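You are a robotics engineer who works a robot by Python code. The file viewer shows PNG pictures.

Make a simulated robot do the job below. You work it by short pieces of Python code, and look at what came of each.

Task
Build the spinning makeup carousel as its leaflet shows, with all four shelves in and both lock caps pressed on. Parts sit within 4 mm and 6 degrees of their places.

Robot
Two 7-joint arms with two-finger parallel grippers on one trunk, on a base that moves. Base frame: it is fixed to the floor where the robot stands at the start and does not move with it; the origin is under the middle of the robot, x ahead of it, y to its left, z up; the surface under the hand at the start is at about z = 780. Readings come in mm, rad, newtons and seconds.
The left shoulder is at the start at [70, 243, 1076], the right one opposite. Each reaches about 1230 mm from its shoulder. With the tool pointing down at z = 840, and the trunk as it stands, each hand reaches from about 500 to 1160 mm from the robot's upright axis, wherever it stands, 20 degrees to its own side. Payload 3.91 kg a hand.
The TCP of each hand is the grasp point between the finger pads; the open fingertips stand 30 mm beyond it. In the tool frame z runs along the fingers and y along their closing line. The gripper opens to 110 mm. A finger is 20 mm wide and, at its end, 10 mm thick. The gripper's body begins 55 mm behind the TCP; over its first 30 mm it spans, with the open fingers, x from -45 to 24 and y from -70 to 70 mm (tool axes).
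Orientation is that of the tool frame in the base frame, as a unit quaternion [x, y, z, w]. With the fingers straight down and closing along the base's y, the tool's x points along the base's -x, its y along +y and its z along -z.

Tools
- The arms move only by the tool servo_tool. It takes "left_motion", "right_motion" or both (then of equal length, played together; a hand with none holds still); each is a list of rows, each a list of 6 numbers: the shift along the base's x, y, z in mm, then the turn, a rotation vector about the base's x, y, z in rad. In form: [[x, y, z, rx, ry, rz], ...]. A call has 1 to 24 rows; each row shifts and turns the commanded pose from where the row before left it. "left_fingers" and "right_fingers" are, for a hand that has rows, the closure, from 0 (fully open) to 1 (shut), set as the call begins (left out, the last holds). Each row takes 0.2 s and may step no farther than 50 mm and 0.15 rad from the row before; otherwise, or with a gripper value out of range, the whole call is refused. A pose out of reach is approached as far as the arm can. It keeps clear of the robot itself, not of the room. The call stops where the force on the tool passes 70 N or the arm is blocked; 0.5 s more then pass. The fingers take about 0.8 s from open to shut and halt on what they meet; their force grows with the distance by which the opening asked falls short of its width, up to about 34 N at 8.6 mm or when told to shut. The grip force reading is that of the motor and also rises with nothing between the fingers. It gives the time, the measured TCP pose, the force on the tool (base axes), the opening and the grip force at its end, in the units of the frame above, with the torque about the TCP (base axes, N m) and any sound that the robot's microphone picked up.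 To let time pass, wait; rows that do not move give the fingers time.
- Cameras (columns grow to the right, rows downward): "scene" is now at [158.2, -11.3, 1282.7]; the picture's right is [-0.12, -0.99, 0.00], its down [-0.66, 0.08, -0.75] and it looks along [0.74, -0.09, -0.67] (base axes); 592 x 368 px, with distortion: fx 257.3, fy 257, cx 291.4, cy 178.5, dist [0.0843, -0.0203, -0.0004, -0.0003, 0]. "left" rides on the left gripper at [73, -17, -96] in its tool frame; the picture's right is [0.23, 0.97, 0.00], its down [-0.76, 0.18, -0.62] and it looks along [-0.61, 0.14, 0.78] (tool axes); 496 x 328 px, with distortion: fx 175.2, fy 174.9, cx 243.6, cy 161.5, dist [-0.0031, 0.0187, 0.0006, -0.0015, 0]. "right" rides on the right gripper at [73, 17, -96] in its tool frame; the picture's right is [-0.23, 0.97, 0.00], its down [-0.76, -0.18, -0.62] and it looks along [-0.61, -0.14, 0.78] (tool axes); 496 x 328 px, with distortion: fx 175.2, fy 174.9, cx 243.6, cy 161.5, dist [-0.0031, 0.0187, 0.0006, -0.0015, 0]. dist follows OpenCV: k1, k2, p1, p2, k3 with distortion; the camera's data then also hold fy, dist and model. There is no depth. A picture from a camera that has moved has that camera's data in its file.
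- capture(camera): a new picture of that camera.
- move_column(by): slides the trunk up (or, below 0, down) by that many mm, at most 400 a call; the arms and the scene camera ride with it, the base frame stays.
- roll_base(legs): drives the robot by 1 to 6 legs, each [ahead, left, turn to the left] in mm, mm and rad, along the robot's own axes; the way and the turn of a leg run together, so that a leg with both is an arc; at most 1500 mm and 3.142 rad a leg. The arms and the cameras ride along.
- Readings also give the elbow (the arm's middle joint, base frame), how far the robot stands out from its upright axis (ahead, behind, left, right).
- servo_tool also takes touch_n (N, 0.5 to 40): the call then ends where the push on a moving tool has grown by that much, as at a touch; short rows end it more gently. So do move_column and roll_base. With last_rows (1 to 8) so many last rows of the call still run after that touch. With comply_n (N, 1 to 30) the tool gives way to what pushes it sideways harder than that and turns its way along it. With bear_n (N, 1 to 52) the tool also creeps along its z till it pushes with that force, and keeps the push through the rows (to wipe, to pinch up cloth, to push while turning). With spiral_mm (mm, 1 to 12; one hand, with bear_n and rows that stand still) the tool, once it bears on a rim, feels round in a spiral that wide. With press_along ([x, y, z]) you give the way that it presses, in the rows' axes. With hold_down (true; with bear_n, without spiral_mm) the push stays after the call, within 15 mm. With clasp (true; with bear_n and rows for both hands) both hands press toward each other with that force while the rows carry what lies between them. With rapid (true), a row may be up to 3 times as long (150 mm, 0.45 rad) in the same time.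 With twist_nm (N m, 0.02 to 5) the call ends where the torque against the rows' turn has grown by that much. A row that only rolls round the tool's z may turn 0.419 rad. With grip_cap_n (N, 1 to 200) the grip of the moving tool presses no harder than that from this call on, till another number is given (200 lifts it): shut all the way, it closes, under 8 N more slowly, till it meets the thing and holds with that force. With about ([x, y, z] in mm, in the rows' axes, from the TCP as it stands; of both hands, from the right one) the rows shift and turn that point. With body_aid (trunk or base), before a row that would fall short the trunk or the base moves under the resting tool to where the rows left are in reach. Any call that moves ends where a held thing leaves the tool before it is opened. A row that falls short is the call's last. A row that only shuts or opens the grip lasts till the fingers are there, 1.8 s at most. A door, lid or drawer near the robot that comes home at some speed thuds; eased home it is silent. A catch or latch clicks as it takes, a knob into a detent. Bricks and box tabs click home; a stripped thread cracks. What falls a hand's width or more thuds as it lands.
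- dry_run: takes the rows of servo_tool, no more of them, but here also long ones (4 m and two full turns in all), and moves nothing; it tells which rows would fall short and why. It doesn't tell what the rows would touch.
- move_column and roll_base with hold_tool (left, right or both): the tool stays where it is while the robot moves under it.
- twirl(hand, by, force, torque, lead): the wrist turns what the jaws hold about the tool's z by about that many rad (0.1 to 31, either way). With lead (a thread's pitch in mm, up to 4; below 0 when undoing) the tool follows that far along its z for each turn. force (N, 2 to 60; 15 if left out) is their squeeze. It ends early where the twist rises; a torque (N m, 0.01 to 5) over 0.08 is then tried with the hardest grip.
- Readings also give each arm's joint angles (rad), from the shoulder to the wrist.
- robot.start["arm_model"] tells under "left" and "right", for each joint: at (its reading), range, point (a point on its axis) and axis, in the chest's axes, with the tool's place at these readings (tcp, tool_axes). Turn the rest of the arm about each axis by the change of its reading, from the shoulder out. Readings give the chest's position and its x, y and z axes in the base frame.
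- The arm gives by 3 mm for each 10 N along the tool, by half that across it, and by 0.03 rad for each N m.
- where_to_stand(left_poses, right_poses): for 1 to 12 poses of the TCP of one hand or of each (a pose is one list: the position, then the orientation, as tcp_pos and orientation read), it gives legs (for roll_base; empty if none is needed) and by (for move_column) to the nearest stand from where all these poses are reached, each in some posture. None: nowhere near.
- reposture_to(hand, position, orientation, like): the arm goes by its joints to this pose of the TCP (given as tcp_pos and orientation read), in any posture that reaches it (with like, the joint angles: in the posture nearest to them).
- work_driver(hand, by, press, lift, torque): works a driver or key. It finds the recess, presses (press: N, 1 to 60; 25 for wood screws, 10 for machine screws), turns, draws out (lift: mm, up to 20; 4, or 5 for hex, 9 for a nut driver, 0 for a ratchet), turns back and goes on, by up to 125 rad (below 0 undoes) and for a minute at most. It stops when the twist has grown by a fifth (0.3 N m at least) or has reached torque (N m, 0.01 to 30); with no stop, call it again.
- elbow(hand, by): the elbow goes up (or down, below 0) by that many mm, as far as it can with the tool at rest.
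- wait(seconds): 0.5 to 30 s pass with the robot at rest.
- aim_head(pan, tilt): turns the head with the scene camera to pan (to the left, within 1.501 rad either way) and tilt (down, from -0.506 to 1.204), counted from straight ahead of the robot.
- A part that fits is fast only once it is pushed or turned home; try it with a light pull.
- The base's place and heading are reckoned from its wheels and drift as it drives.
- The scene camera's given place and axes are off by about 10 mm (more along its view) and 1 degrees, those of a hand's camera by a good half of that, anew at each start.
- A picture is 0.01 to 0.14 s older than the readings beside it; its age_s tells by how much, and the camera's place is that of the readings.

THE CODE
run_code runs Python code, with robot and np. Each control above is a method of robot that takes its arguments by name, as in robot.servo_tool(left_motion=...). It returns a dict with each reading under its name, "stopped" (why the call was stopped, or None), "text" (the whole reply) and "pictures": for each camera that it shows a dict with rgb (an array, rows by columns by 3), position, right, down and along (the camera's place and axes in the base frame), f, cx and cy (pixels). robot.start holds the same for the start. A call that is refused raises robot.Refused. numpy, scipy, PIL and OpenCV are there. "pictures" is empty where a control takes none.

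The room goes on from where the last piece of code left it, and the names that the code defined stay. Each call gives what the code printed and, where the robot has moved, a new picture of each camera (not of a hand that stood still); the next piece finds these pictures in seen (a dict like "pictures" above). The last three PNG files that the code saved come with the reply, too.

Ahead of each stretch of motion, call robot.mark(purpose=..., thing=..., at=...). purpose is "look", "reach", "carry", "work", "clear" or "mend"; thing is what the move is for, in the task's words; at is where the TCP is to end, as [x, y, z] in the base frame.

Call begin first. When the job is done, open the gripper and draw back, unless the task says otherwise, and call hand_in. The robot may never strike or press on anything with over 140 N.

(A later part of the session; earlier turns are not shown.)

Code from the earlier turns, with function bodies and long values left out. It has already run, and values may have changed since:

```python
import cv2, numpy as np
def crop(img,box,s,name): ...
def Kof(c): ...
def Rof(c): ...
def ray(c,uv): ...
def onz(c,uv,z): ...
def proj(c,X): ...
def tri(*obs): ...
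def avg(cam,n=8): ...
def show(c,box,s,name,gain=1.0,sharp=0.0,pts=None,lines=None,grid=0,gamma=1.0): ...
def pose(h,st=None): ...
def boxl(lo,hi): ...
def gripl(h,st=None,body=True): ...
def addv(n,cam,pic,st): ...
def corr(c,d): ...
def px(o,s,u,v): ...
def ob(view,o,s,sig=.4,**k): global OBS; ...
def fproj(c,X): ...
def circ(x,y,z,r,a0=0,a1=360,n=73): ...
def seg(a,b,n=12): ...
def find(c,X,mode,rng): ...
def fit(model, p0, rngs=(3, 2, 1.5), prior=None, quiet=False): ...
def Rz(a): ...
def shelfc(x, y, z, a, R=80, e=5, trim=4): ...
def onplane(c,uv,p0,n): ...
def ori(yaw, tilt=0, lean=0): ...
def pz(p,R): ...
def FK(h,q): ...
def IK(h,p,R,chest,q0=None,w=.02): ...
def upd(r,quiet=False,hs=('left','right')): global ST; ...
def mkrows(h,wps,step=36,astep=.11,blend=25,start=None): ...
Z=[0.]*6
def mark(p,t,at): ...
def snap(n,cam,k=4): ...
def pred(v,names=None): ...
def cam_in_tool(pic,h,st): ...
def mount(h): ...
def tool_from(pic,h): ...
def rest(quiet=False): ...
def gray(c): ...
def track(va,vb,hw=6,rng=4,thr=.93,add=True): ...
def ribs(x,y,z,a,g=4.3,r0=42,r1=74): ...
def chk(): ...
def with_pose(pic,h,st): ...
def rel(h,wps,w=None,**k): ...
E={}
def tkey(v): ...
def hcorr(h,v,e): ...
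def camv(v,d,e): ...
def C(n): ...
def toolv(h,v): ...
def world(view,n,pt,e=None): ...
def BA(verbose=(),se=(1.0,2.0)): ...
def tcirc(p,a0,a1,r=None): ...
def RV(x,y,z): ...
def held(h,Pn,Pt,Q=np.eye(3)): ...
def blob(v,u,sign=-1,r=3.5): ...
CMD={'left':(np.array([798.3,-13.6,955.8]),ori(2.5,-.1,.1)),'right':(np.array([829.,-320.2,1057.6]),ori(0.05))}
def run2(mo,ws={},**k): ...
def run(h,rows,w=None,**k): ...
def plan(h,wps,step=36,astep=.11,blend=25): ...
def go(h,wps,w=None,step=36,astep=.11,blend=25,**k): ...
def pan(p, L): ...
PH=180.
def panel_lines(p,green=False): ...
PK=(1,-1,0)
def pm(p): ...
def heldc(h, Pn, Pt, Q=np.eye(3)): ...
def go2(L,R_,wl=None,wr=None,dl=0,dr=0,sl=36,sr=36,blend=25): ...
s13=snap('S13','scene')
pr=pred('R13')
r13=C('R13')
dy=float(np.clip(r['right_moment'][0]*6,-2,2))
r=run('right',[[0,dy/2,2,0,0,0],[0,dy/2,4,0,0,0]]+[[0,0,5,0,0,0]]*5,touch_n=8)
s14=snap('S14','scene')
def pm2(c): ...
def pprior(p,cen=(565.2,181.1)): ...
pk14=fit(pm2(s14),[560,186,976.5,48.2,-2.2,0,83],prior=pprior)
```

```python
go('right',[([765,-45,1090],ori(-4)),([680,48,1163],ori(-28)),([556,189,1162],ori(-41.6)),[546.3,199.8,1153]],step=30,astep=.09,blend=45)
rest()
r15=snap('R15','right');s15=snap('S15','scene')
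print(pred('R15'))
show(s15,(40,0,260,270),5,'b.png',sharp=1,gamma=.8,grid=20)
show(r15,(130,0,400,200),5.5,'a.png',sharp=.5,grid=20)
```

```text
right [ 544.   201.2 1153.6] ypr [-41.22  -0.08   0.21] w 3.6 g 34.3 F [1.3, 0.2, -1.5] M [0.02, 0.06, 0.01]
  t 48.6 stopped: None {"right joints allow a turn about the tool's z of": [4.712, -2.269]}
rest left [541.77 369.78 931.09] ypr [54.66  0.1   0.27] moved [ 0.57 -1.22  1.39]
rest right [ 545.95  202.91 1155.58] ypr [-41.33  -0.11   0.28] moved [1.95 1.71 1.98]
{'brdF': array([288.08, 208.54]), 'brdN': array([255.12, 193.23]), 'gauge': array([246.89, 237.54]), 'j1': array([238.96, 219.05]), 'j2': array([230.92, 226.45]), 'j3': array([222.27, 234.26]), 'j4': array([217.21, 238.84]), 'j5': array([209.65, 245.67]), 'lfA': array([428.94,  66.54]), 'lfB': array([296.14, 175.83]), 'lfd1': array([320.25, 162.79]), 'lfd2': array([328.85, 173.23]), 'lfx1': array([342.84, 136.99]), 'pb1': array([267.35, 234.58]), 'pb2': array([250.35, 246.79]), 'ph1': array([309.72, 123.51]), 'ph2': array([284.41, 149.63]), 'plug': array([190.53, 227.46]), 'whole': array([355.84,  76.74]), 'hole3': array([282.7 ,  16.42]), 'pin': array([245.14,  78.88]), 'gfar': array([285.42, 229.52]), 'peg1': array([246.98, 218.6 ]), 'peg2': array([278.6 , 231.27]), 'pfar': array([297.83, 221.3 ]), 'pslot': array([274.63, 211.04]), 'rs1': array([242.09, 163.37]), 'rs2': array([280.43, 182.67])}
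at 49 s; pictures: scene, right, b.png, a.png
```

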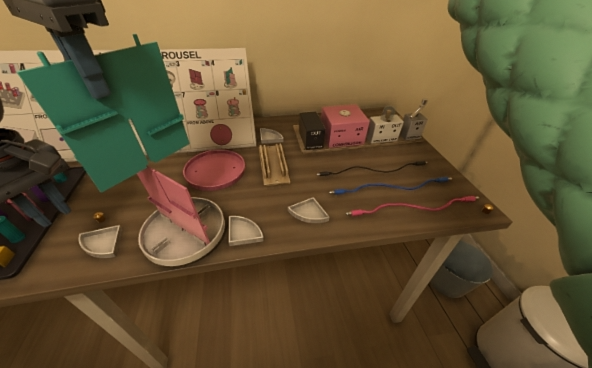

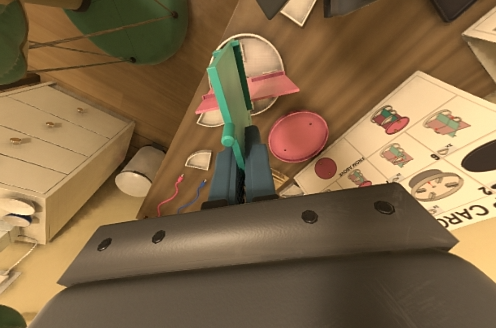

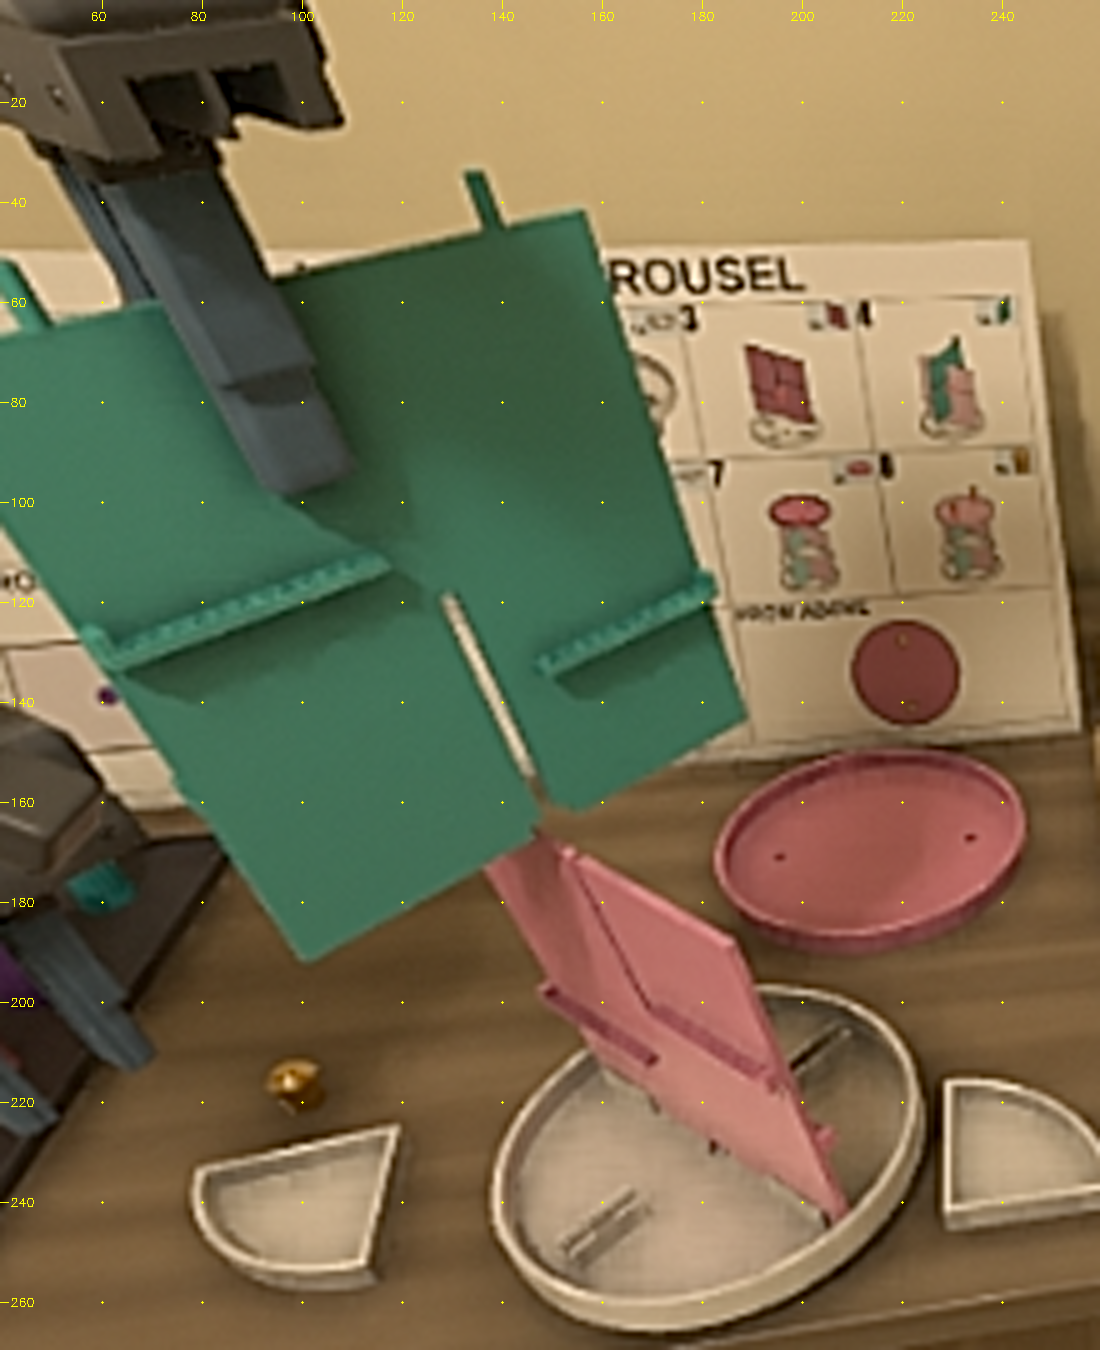

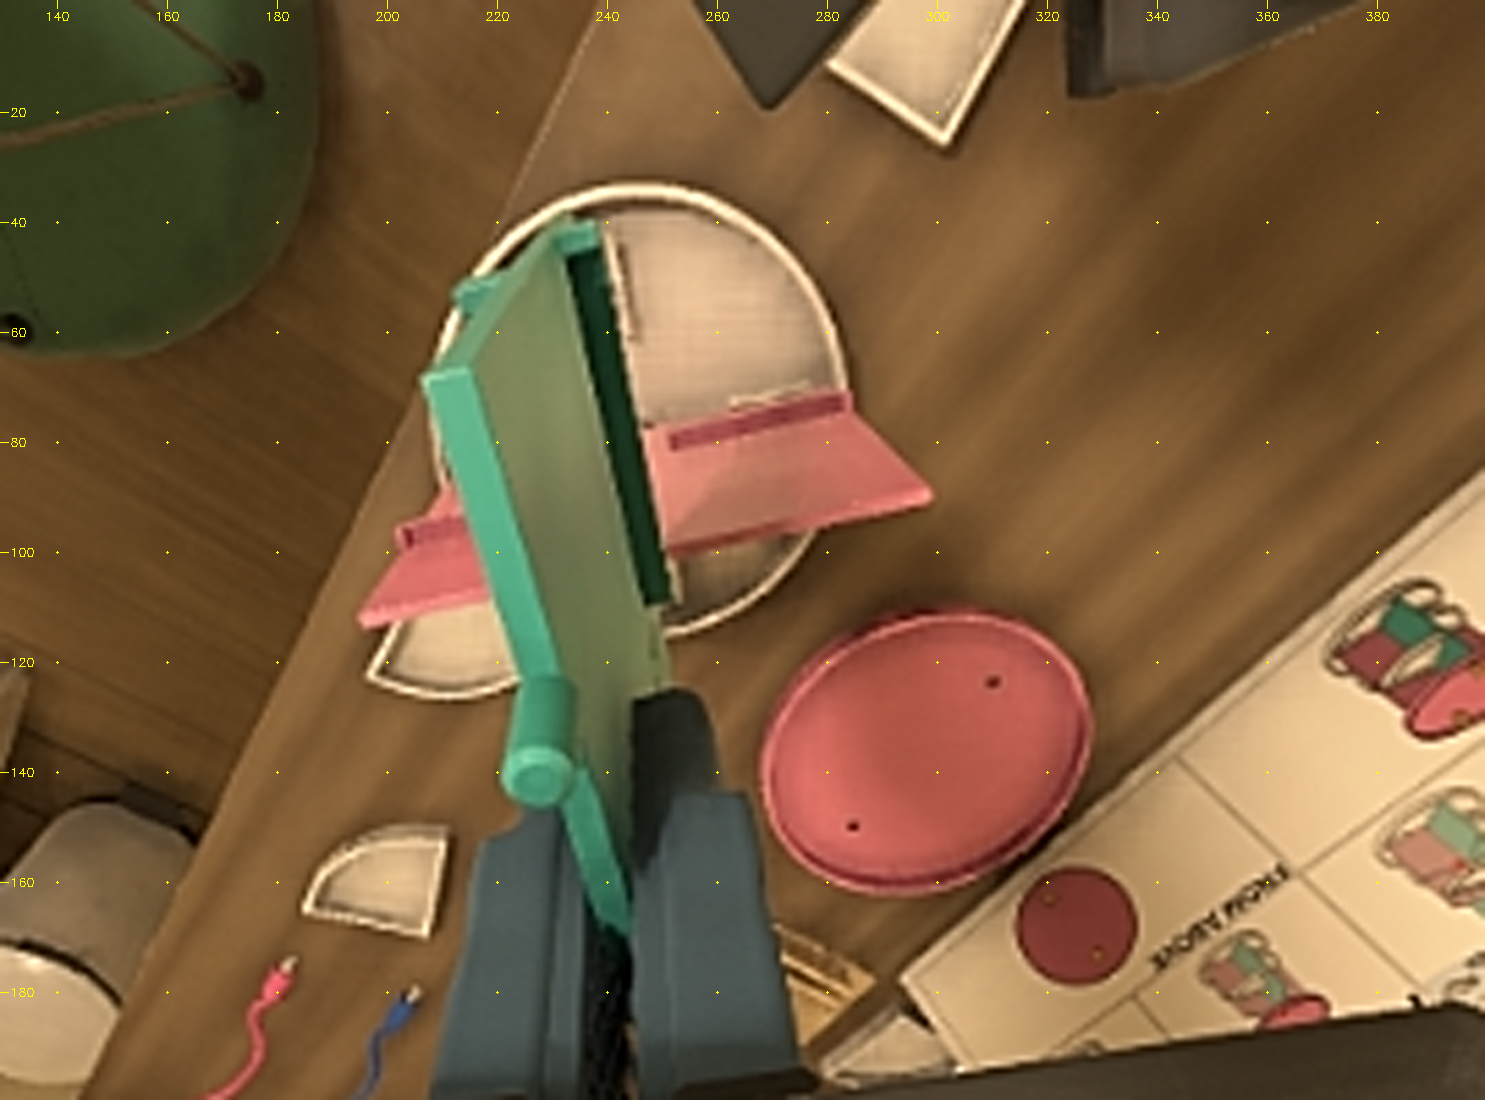

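```python
print({k:np.round(v,2).tolist() for k,v in track('S0','S15',add=False).items()})
ob('R15',(130,0),5.5,.35,ph1=(993,682),ph2=(853,826),lfd1=(1050,898),lfd2=(1098,954),lfx1=(1174,756))
BA([])
r15,s15=C('R15'),C('S15');tp,tR=toolv('right','R15');print('tool',tp)
GR=(1,-1,0)
def gm(cs,cr):
    def m(p):
        W=p[6];H=p[7]
        a=pan(p,[seg([-75,-2,-H],[-25,-2,-H],16),seg([15,-2,-H],[75,-2,-H],16),seg([W,-2,-100],[W,-2,-5],20),seg([W,-2,-172],[W,-2,-145]),seg([-W,2,-50],[-W,2,-5],12),seg([-W,2,-172],[-W,2,-145],12),seg([15,2,0],[45,2,0]),seg([-50,2,0],[-40,2,0],6)])
        b=pan(p,[seg([-W+3,2,0],[-64,2,0],14),seg([-W+3,-2,0],[-64,-2,0],14),seg([-W,-1,0],[-W,1,0],5)])
        return [(cs,l,GR) for l in a]+[(cr,l,'edge') for l in b]
    return m
gp=fit(gm(s15,r15),np.r_[tp+tR@[-20.5,0,-13],-41.3,0,0,83.3,180],rngs=(3,2,1.5))
gb=pan(gp,[[[0,0,-gp[7]]]])[0][0];print('green bottom',gb,'in tool',(gp[:3]-tp)@tR,(gb-tp)@tR)
def pm3(p):
    W=p[6]
    a=pan(p,[seg([W,2,-105],[W,2,-45],12),seg([-W,-2,-105],[-W,-2,-25],20),seg([-W+15,-2,0],[-8,-2,0]),seg([-W,-2,-165],[-W,-2,-140])])
    b=pan(p,[seg([W,2,-100],[W,2,-5]),seg([-W,2,-50],[-W,2,-5]),seg([12,-2,0],[W-3,-2,0],20),seg([-W+3,-2,0],[-48,-2,0])])
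    return [(s15,l,PK) for l in a]+[(r15,l,PK) for l in b]+pm2(C('S14'))(p)
pk15=fit(pm3,pk14,prior=pprior);print('pink bottom',pan(pk15,[[[0,0,-PH]]]))
print('pink top corners R',onz(r15,[px((130,0),5.5,*u) for u in[(361,622),(933,493)]],976.4))
show(s15,(100,130,210,210),11,'b.png',sharp=1,gamma=.8,lines=panel_lines(pk15)+panel_lines(gp,True))
show(r15,(180,20,320,150),7,'a.png',sharp=.5,lines=panel_lines(pk15)+panel_lines(gp,True))
p_,R_=toolv('right','R15')
show(s15,(0,0,140,110),8,'c.png',sharp=.5,gamma=.6,lines=[l@R_.T+p_ for l in boxl([-24,-56,-85],[24,56,-55])]+gripl('right',body=False))
```

```text
{'lfd1': [-0.12, -0.05], 'lfd2': [0.1, 0.08], 'j1': [0.07, 0.02], 'j2': [0.0, 0.05], 'j3': [0.03, 0.01], 'j4': [0.02, -0.01], 'j5': [0.03, 0.02], 'plug': [-0.01, 0.25], 'pb1': [0.32, 0.48], 'pb2': [2.46, 3.28]}
scene [  0.97 -11.01   6.34  -3.45  16.01   8.8 ] +- [1.58 1.72 1.32 2.54 2.05 1.61]
left [ 3.98  5.92 -2.64 -4.32  1.33  3.69] +- [0.23 0.45 0.76 2.62 1.83 1.58]
right [-0.76  0.01  1.65  2.15  2.87 -1.06] +- [0.24 0.43 0.76 2.58 1.96 1.76]
('left', '0') [ 0.49 -0.58 -0.82  0.77 -0.26  0.06]
('left', '1') [-1.12  0.93  0.46  0.1   0.94  0.42]
('left', '11') [0.09 0.1  0.16 0.15 0.43 0.  ]
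('left', '2') [ 0.25 -0.43  0.35  0.14 -0.09 -0.25]
('left', '3') [-0.32 -0.3  -0.67 -0.23 -0.74  0.18]
('left', '5') [-0.01  0.65 -0.48  0.38  0.21  0.27]
('left', '6') [ 0.2   0.08 -0.13  0.16  1.41  0.41]
('left', '7') [ 1.33  0.56 -0.25 -1.73 -1.4  -1.4 ]
('left', '8') [ 0.54 -0.61  0.31 -0.32 -0.5   0.77]
('right', '0') [-0.55  0.4   0.44  0.26  0.65  0.64]
('right', '13') [-0.74 -0.56  0.49  0.96 -0.58 -0.6 ]
('right', '15') [-0.25 -0.15 -0.02 -0.15  0.27 -0.27]
L0 rms 0.21 []
L1 rms 0.21 []
L11 rms 0.06 []
L2 rms 0.11 []
L3 rms 0.06 []
L5 rms 0.06 []
L6 rms 0.15 []
L7 rms 0.15 []
L8 rms 0.19 []
R0 rms 0.14 []
R13 rms 0.12 []
R15 rms 0.08 []
S0 rms 0.25 []
S1 rms 0.17 []
S11 rms 0.11 []
S3 rms 0.18 []
S6 rms 0.24 []
tool [ 545.7   202.76 1155.56]
fit [ 561.87  188.24 1168.93  -41.16   -0.13    0.2    82.79  179.07] med 0.10 n 139 sd [0.29 0.12 0.12 0.2  0.27 0.08 0.16 0.55]
green bottom [561.12 188.35 989.86] in tool [-21.66  -0.25 -13.48] [-21.91  -0.25 165.59]
fit [559.24 185.48 977.79  48.4   -2.6    0.    82.76] med 0.10 n 191 sd [0.17 0.12 0.33 0.05 0.09 0.09 0.14]
pink bottom [array([[565.35, 180.05, 797.98]])]
pink top corners R [[504.69 123.39 976.4 ]
 [615.18 248.13 976.4 ]]
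at 49 s; pictures: b.png, a.png, c.png
```

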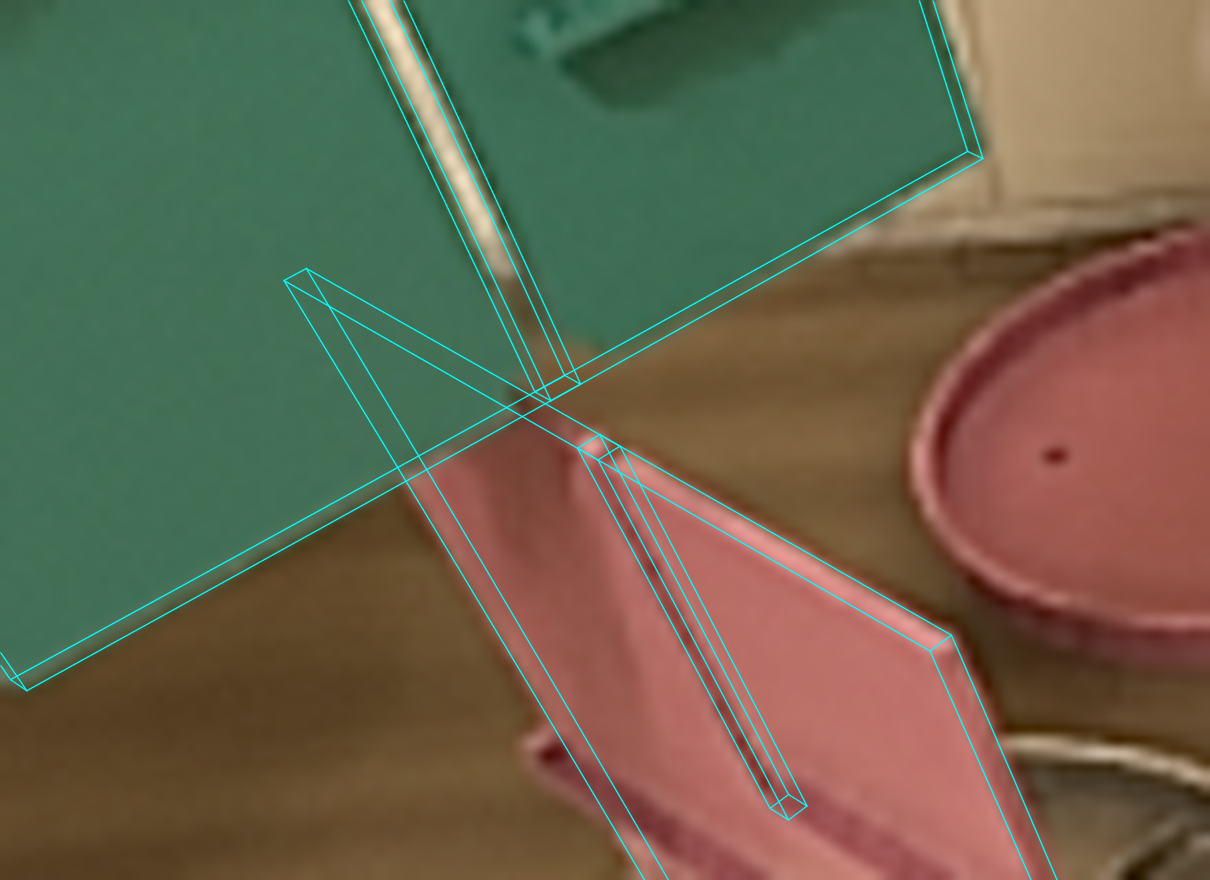

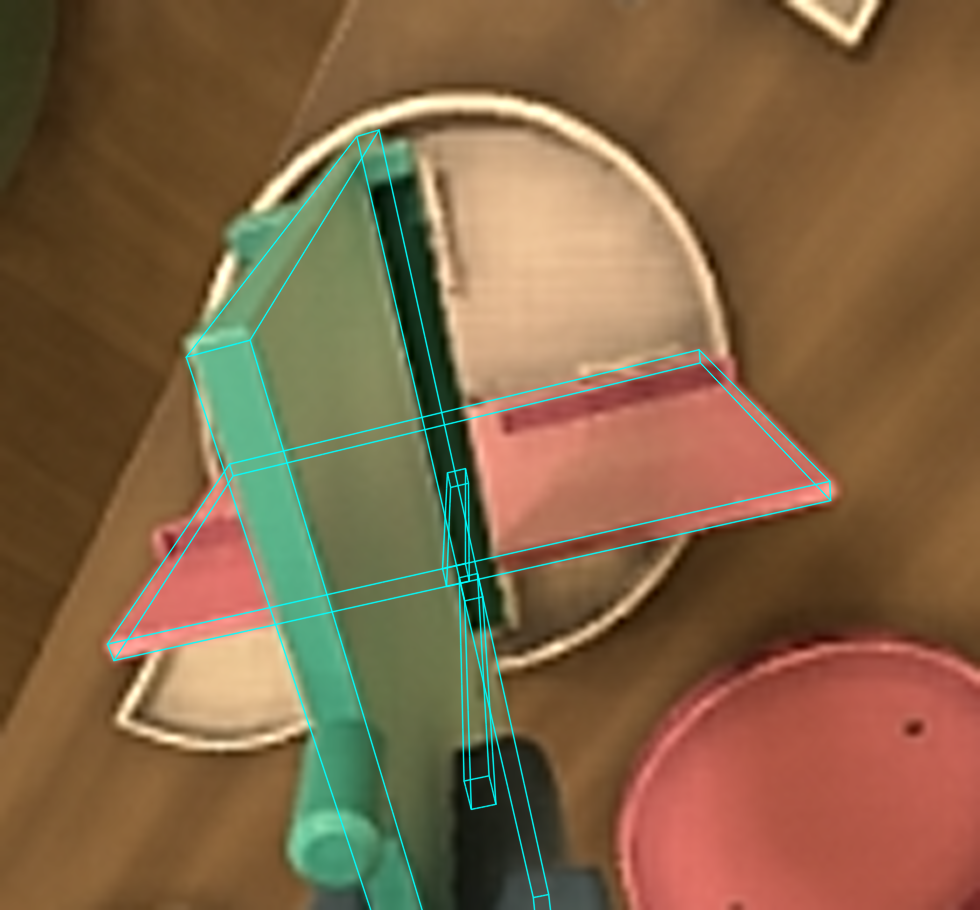

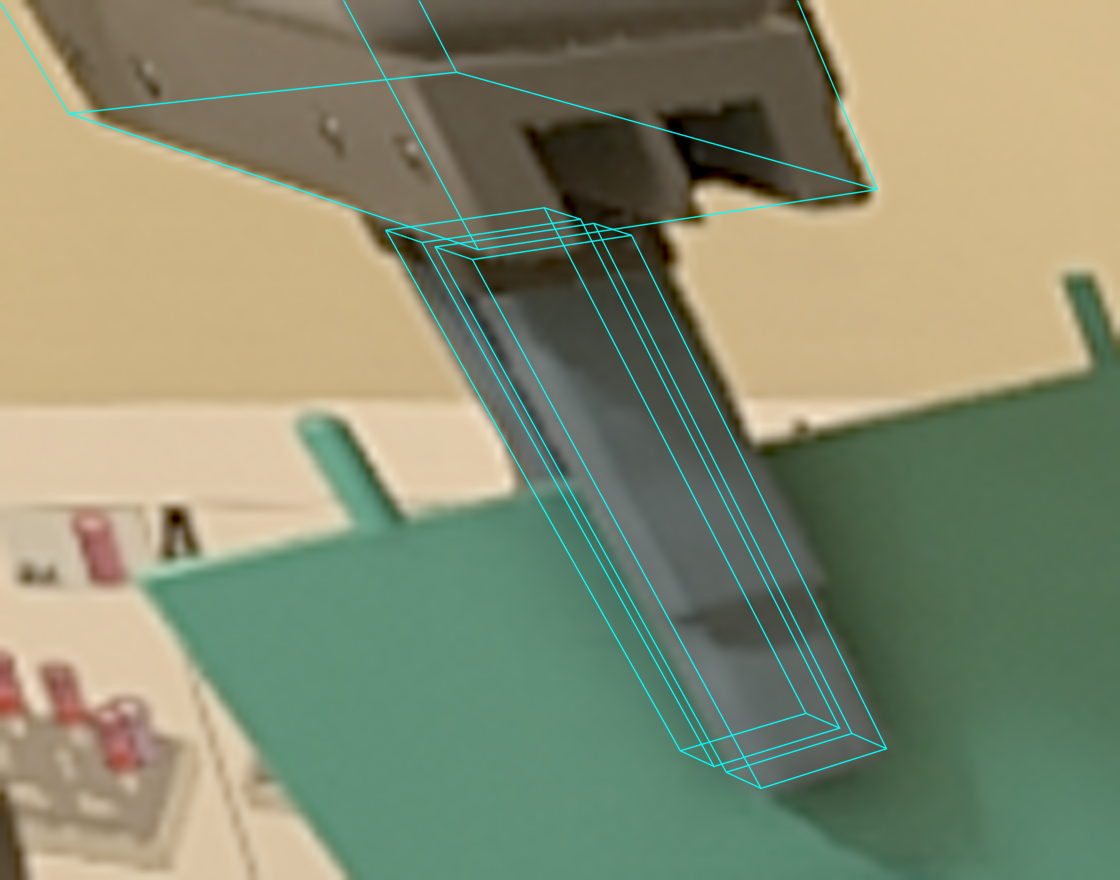

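```python
p15,R15_=pose('right')
go('right',[heldc('right',gb,[559.7,186.0,982],Rz(-.3))],step=5,astep=.03)
rest()
r16=snap('R16','right');s16=snap('S16','scene');E[('right','16')]=E[('right','15')];r16=C('R16');tp,tR=toolv('right','R16')
gp=fit(gm(s16,r16),np.r_[tp+tR@[-21.66,-.25,-13.5],-41.5,0,0.2,82.8,179],rngs=(2,1.5),prior=lambda p:[(p[7]-179.5)/.5])
gb=pan(gp,[[[0,0,-gp[7]]]])[0][0];print('green bottom',gb,'kin',tp+tR@[-21.9,-.25,165.6])
def pm4(p):
    W=82.8
    b=pan(p,[seg([W,2,-100],[W,2,-5]),seg([-W,2,-50],[-W,2,-5]),seg([12,-2,0],[W-3,-2,0],20),seg([-W+3,-2,0],[-48,-2,0])])
    return [(r16,l,PK) for l in b]
fit(lambda p:pm4(np.r_[p[0],p[1],977.5,p[2],-2.6,0]),[559.3,185.5,48.4])
show(s16,(125,145,185,195),16,'b.png',sharp=1,gamma=.8)
```

```text
right [ 543.2  199.2 1147.2] ypr [-41.84   0.11   0.04] w 3.6 g 34.1 F [0.0, 0.1, -1.7] M [0.01, 0.03, -0.03]
  t 49.7 stopped: None {"right joints allow a turn about the tool's z of": [4.712, -2.269]}
rest left [541.58 370.16 930.98] ypr [54.67  0.09  0.27] moved [ 0.68 -1.14  1.28]
rest right [ 543.44  199.92 1146.79] ypr [-41.71   0.16   0.05] moved [ 0.24  0.72 -0.41]
fit [ 559.71  184.68 1161.76  -41.74    0.32   -0.23   82.67  179.48] med 0.09 n 138 sd [0.3  0.09 0.14 0.2  0.11 0.07 0.16 0.15]
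green bottom [560.91 184.95 982.29] kin [559.54 185.42 981.15]
fit [558.05 186.61  48.48] med 0.11 n 56 sd [0.16 0.18 0.09]
at 50 s; pictures: scene, right, b.png
```

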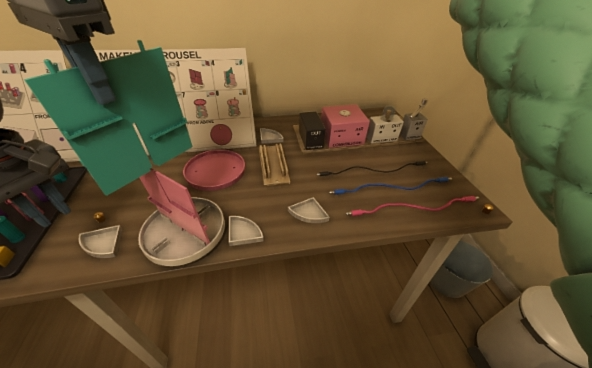

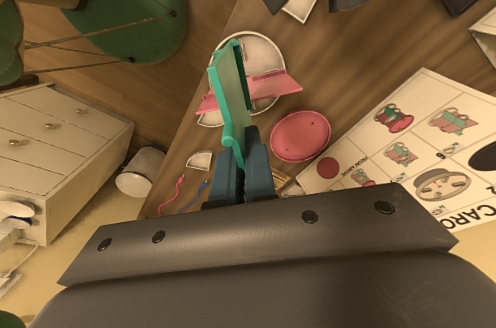

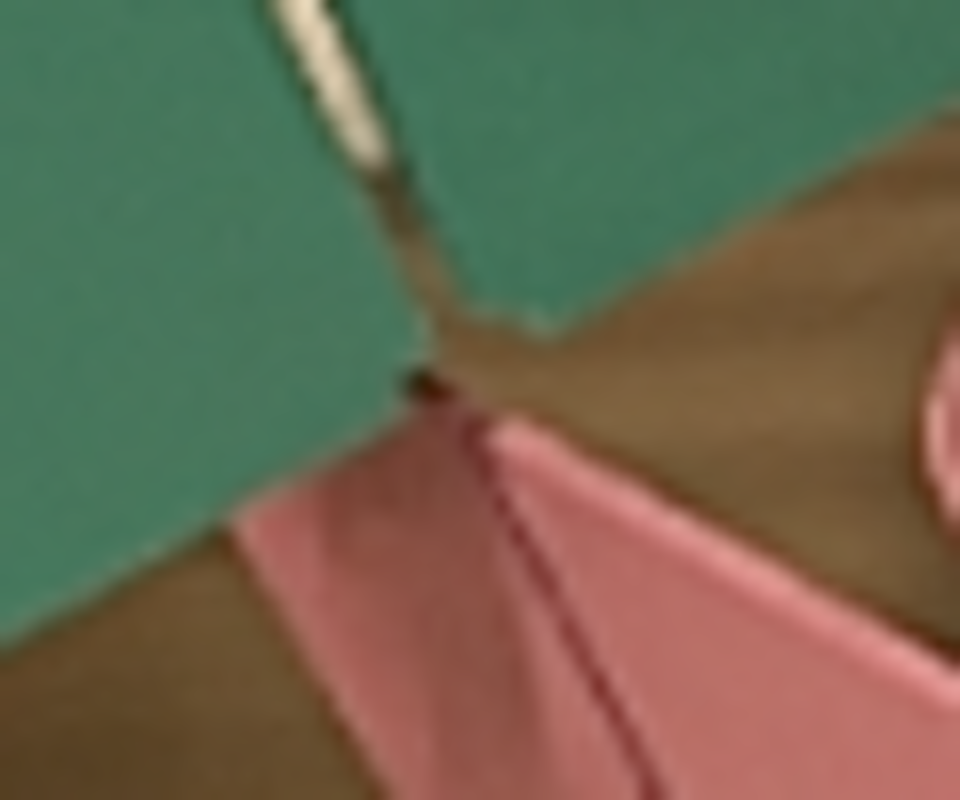

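```python
mark('work','slide the green panel down into the pink one',[549,195,962])
rows=[[-1.2,.85,-3,0,0,0],[0,0,-4,0,0,0]]+[[2.9/19,-2.8/19,-5,0,0,0]]*19+[[2.7/13,-2/13,-4.9,0,0,0]]*13
r=run('right',rows,touch_n=5)
rest()
r17=snap('R17','right');s17=snap('S17','scene');tp,tR=toolv('right','R17')
print('kin',tp+tR@[-21.9,-.25,165.6])
show(s17,(90,110,250,280),6,'b.png',sharp=1,gamma=.8)
show(r17,(140,0,350,190),5,'a.png',sharp=.5)
```

```text
right [ 545.1  196.1 1031.1] ypr [-41.84  -0.04   0.11] w 3.6 g 34.1 F [0.0, -0.6, -1.3] M [0.03, 0.03, 0.0]
  t 54.9 stopped: None {"right joints allow a turn about the tool's z of": [4.538, -2.269]}
right [550.  193.6 982.6] ypr [-41.84  -0.04   0.11] w 3.6 g 34.1 F [-1.0, -0.5, -0.7] M [0.01, -0.02, 0.01]
  t 57.3 stopped: None {"right joints allow a turn about the tool's z of": [4.363, -2.269]}
rest left [541.67 370.06 930.98] ypr [54.67  0.1   0.27] moved [ 0.67 -1.14  1.28]
rest right [550.24 195.36 981.56] ypr [-41.92  -0.09   0.05] moved [ 0.24  1.76 -1.04]
kin [566.1  180.45 815.95]
at 57 s; pictures: scene, right, b.png, a.png
```

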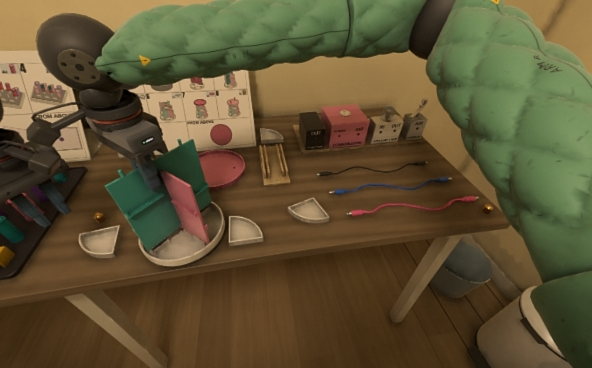

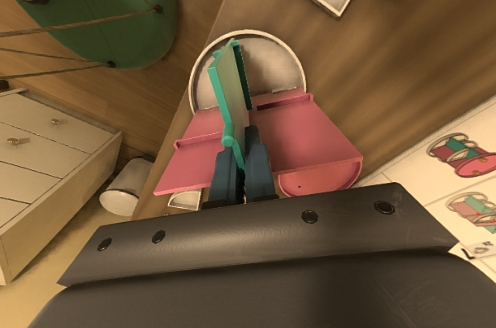

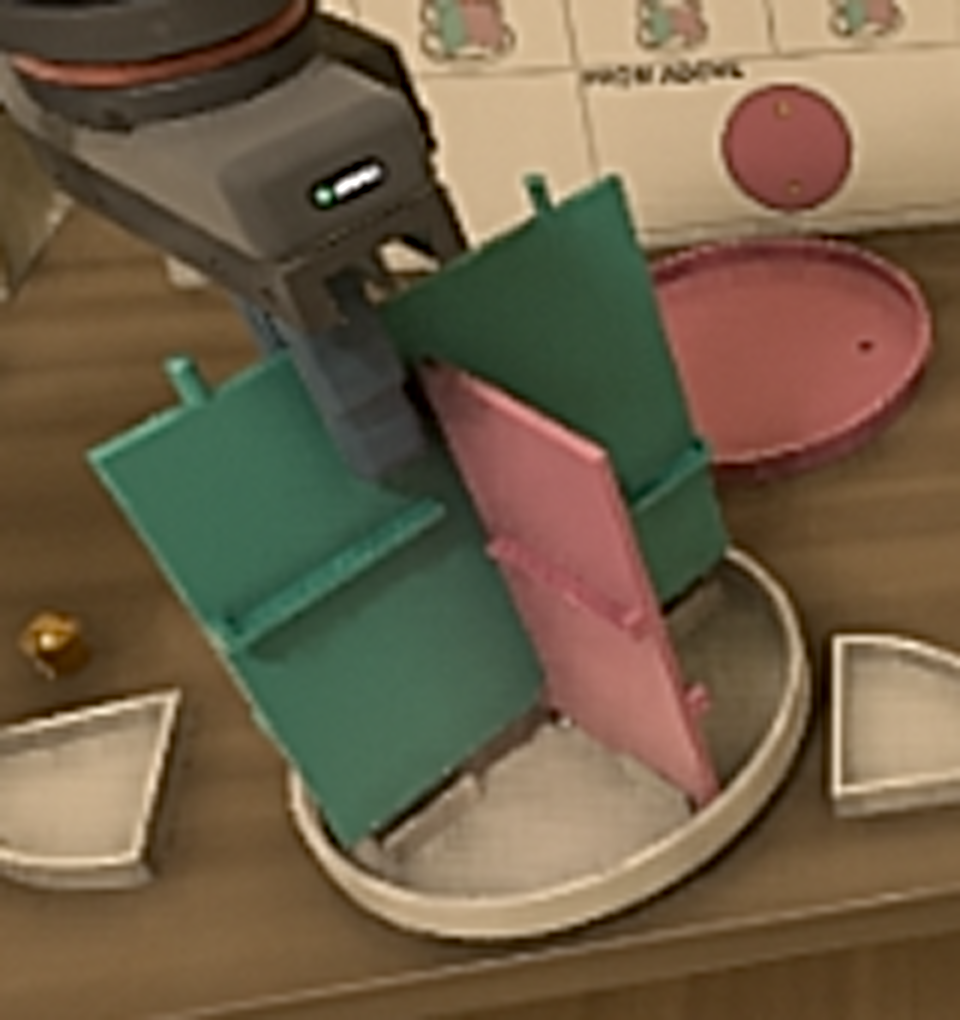

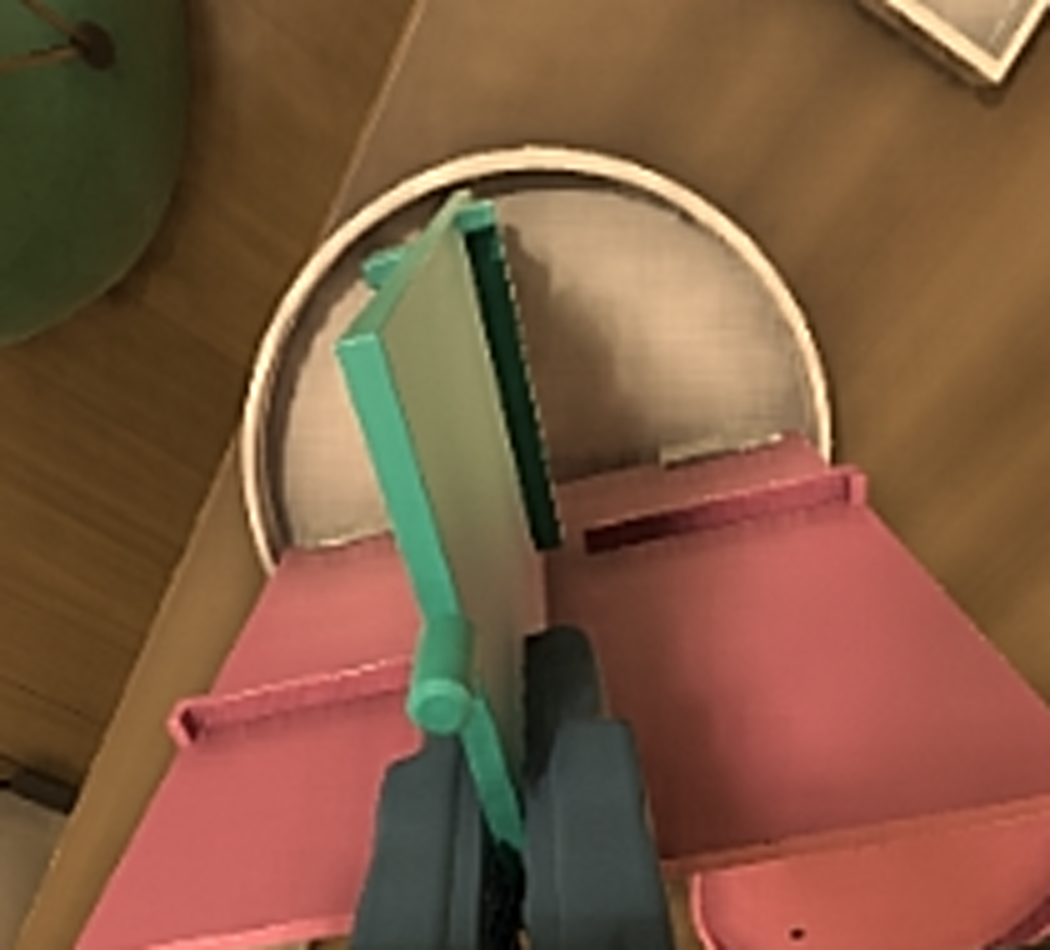

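```python
t17=fit(lambda p:[(r17,circ(p[0],p[1],811.5,p[2],55,222),'ridge')],[565.5,181,86])
t17s=fit(lambda p:[(s17,circ(p[0],p[1],811.5,p[2],115,312),'ridge')],[565.5,181,86])
def gm2(p):
    W=82.8;H=179.5
    a=pan(p,[seg([W,-2,-100],[W,-2,-5],20),seg([W,-2,-172],[W,-2,-145]),seg([-W,2,-50],[-W,2,-5],12),seg([-W,2,-172],[-W,2,-145],12),seg([-80,2,0],[-62,2,0],8),seg([62,2,0],[80,2,0],8),seg([-75,-2,-H],[-25,-2,-H],16)])
    b=pan(p,[seg([-W+3,2,0],[-64,2,0],14),seg([-W+3,-2,0],[-64,-2,0],14),seg([-W,-1,0],[-W,1,0],5)])
    return [(s17,l,GR) for l in a]+[(r17,l,'edge') for l in b]
g=fit(gm2,np.r_[tp+tR@[-21.66,-.25,-13.5],-41.9,0,0],rngs=(2,1.5));print(pan(g,[[[0,0,-179.5]]]))
print('near bottom corner',onz(r17,px((140,0),5,465,191),816),'expected',np.array([t17[0],t17[1],816])+Rz(138.3)@[82.8,0,0])
print('pink dir',onz(r17,[px((140,0),5,*u) for u in[(80,945),(350,915),(670,862),(1040,797)]],977))
```

```text
fit [565.21 181.79  85.58] med 0.10 n 70 sd [0.15 0.15 0.14]
fit [565.11 181.    86.17] med 0.10 n 73 sd [0.23 0.16 0.15]
fit [566.01 180.88 996.84 -42.04  -0.23  -0.03] med 0.11 n 121 sd [0.1  0.09 0.18 0.1  0.1  0.05]
[array([[565.61, 180.29, 817.34]])]
near bottom corner [505.07 236.08 816.  ] expected [503.38 236.87 816.  ]
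pink dir [[509.85 126.62 977.  ]
 [542.76 158.13 977.  ]
 [577.05 196.03 977.  ]
 [612.06 235.86 977.  ]]
at 57 s; pictures: none, as the robot has not moved
```

```python
r=run('right',[[-.8,.9,-1.5,0,0,.004]]+[[0,0,-2,0,0,0]]*12,touch_n=7)
rest()
r18=snap('R18','right');s18=snap('S18','scene');tp,tR=toolv('right','R18')
print('kin',tp+tR@[-21.9,-.25,165.6])
show(s18,(90,110,250,280),6,'b.png',sharp=1,gamma=.8)
```

```text
right [548.1 195.2 962. ] ypr [-41.84  -0.04   0.11] w 3.6 g 33.6 F [0.1, -0.4, -1.0] M [0.08, 0.0, 0.04]
  t 60.4 stopped: stopped in row 13 (right hand): the force on the tool changed by as much as was asked; the commanded pose now lies on the row's line, as far along as the tool got {"right joints allow a turn about the tool's z of": [4.363, -2.269], 'stopped in row 13 (right hand)': "the force on the tool changed by as much as was asked; the commanded pose now lies on the row's line, as far along as the tool got"}
rest left [541.04 370.72 930.52] ypr [54.6   0.17  0.19] moved [0. 0. 0.]
rest right [550.07 195.19 961.38] ypr [-41.72   0.13   0.07] moved [0. 0. 0.]
kin [566.35 180.83 795.75]
at 60 s; pictures: scene, right, b.png
```

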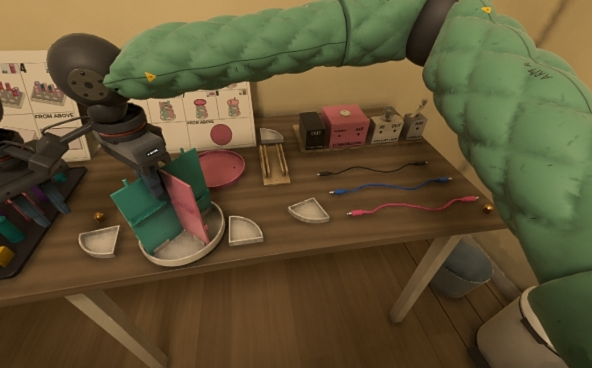

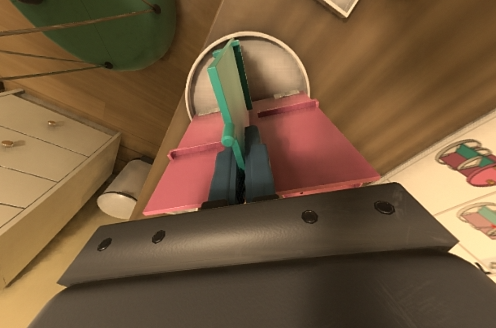

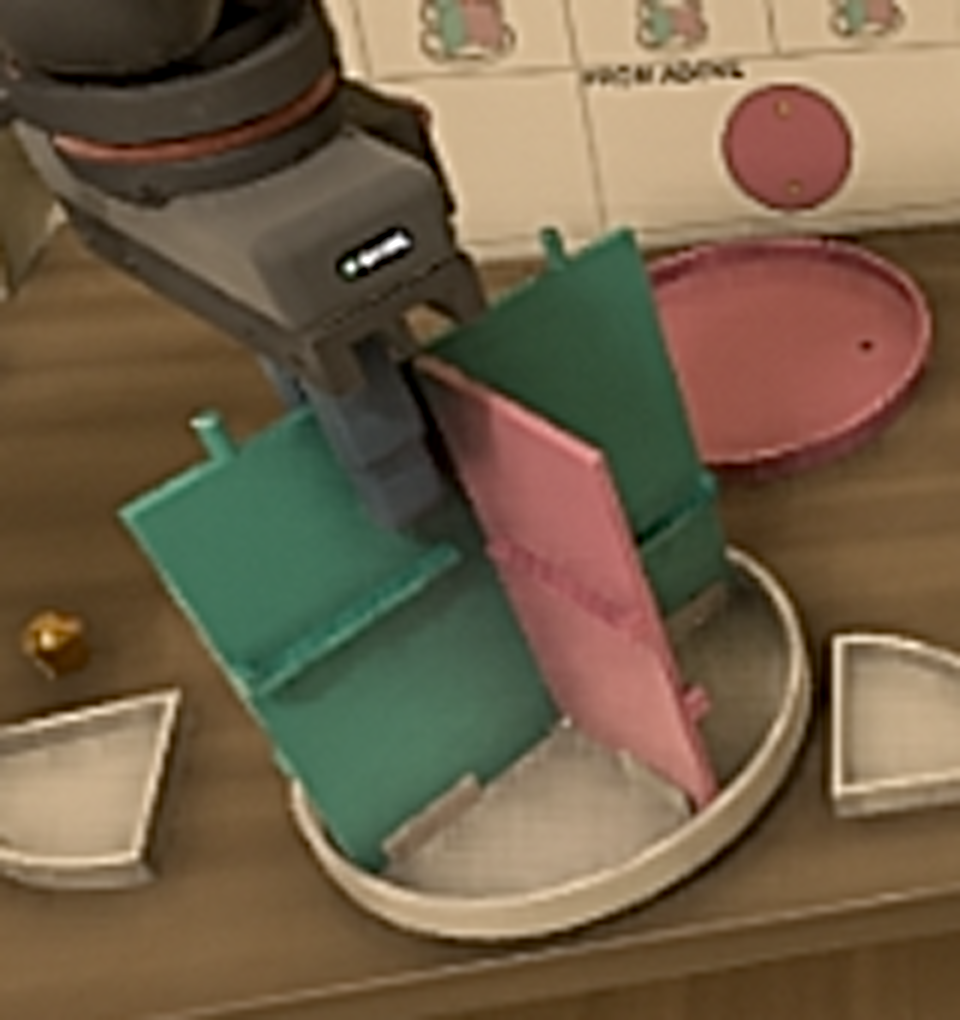

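```python
gp15=np.array([561.87,188.24,1168.93,-41.16,-0.13,0.2])
LG=dict(lo=-126.,up=-72.,w=9.,t=4.,r0=15.,lip=3.5,lh=5.)
HW=82.8;PH=179.7
def ledge_local(green):
    L=[]
    for sx in(1,-1):
        for sy in(1,-1):
            low=(sx*sy>0)!=green
            z=LG['lo'] if low else LG['up']
            for lo,hi in(([LG['r0'],2,z-LG['t']],[HW,2+LG['w'],z]),([HW-LG['lip'],2,z],[HW,2+LG['w'],z+LG['lh']])):
                L+=[l*[sx,sy,1] for l in boxl(lo,hi)]
    return L
def facing(L,sy): return [l for l in L if (l[:,1]*sy>0).all()]
show(C('S15'),(40,95,195,150),10,'a.png',sharp=1,gamma=.7,gain=1.3,grid=10)
show(C('R18'),(150,30,330,175),8,'b.png',sharp=.7,gamma=.8,grid=10)
show(C('S15'),(40,95,195,150),10,'c.png',sharp=1,gamma=.7,gain=1.3,lines=pan(gp15,facing(ledge_local(True),-1)))
```

```text
at 60 s; pictures: a.png, b.png, c.png
```

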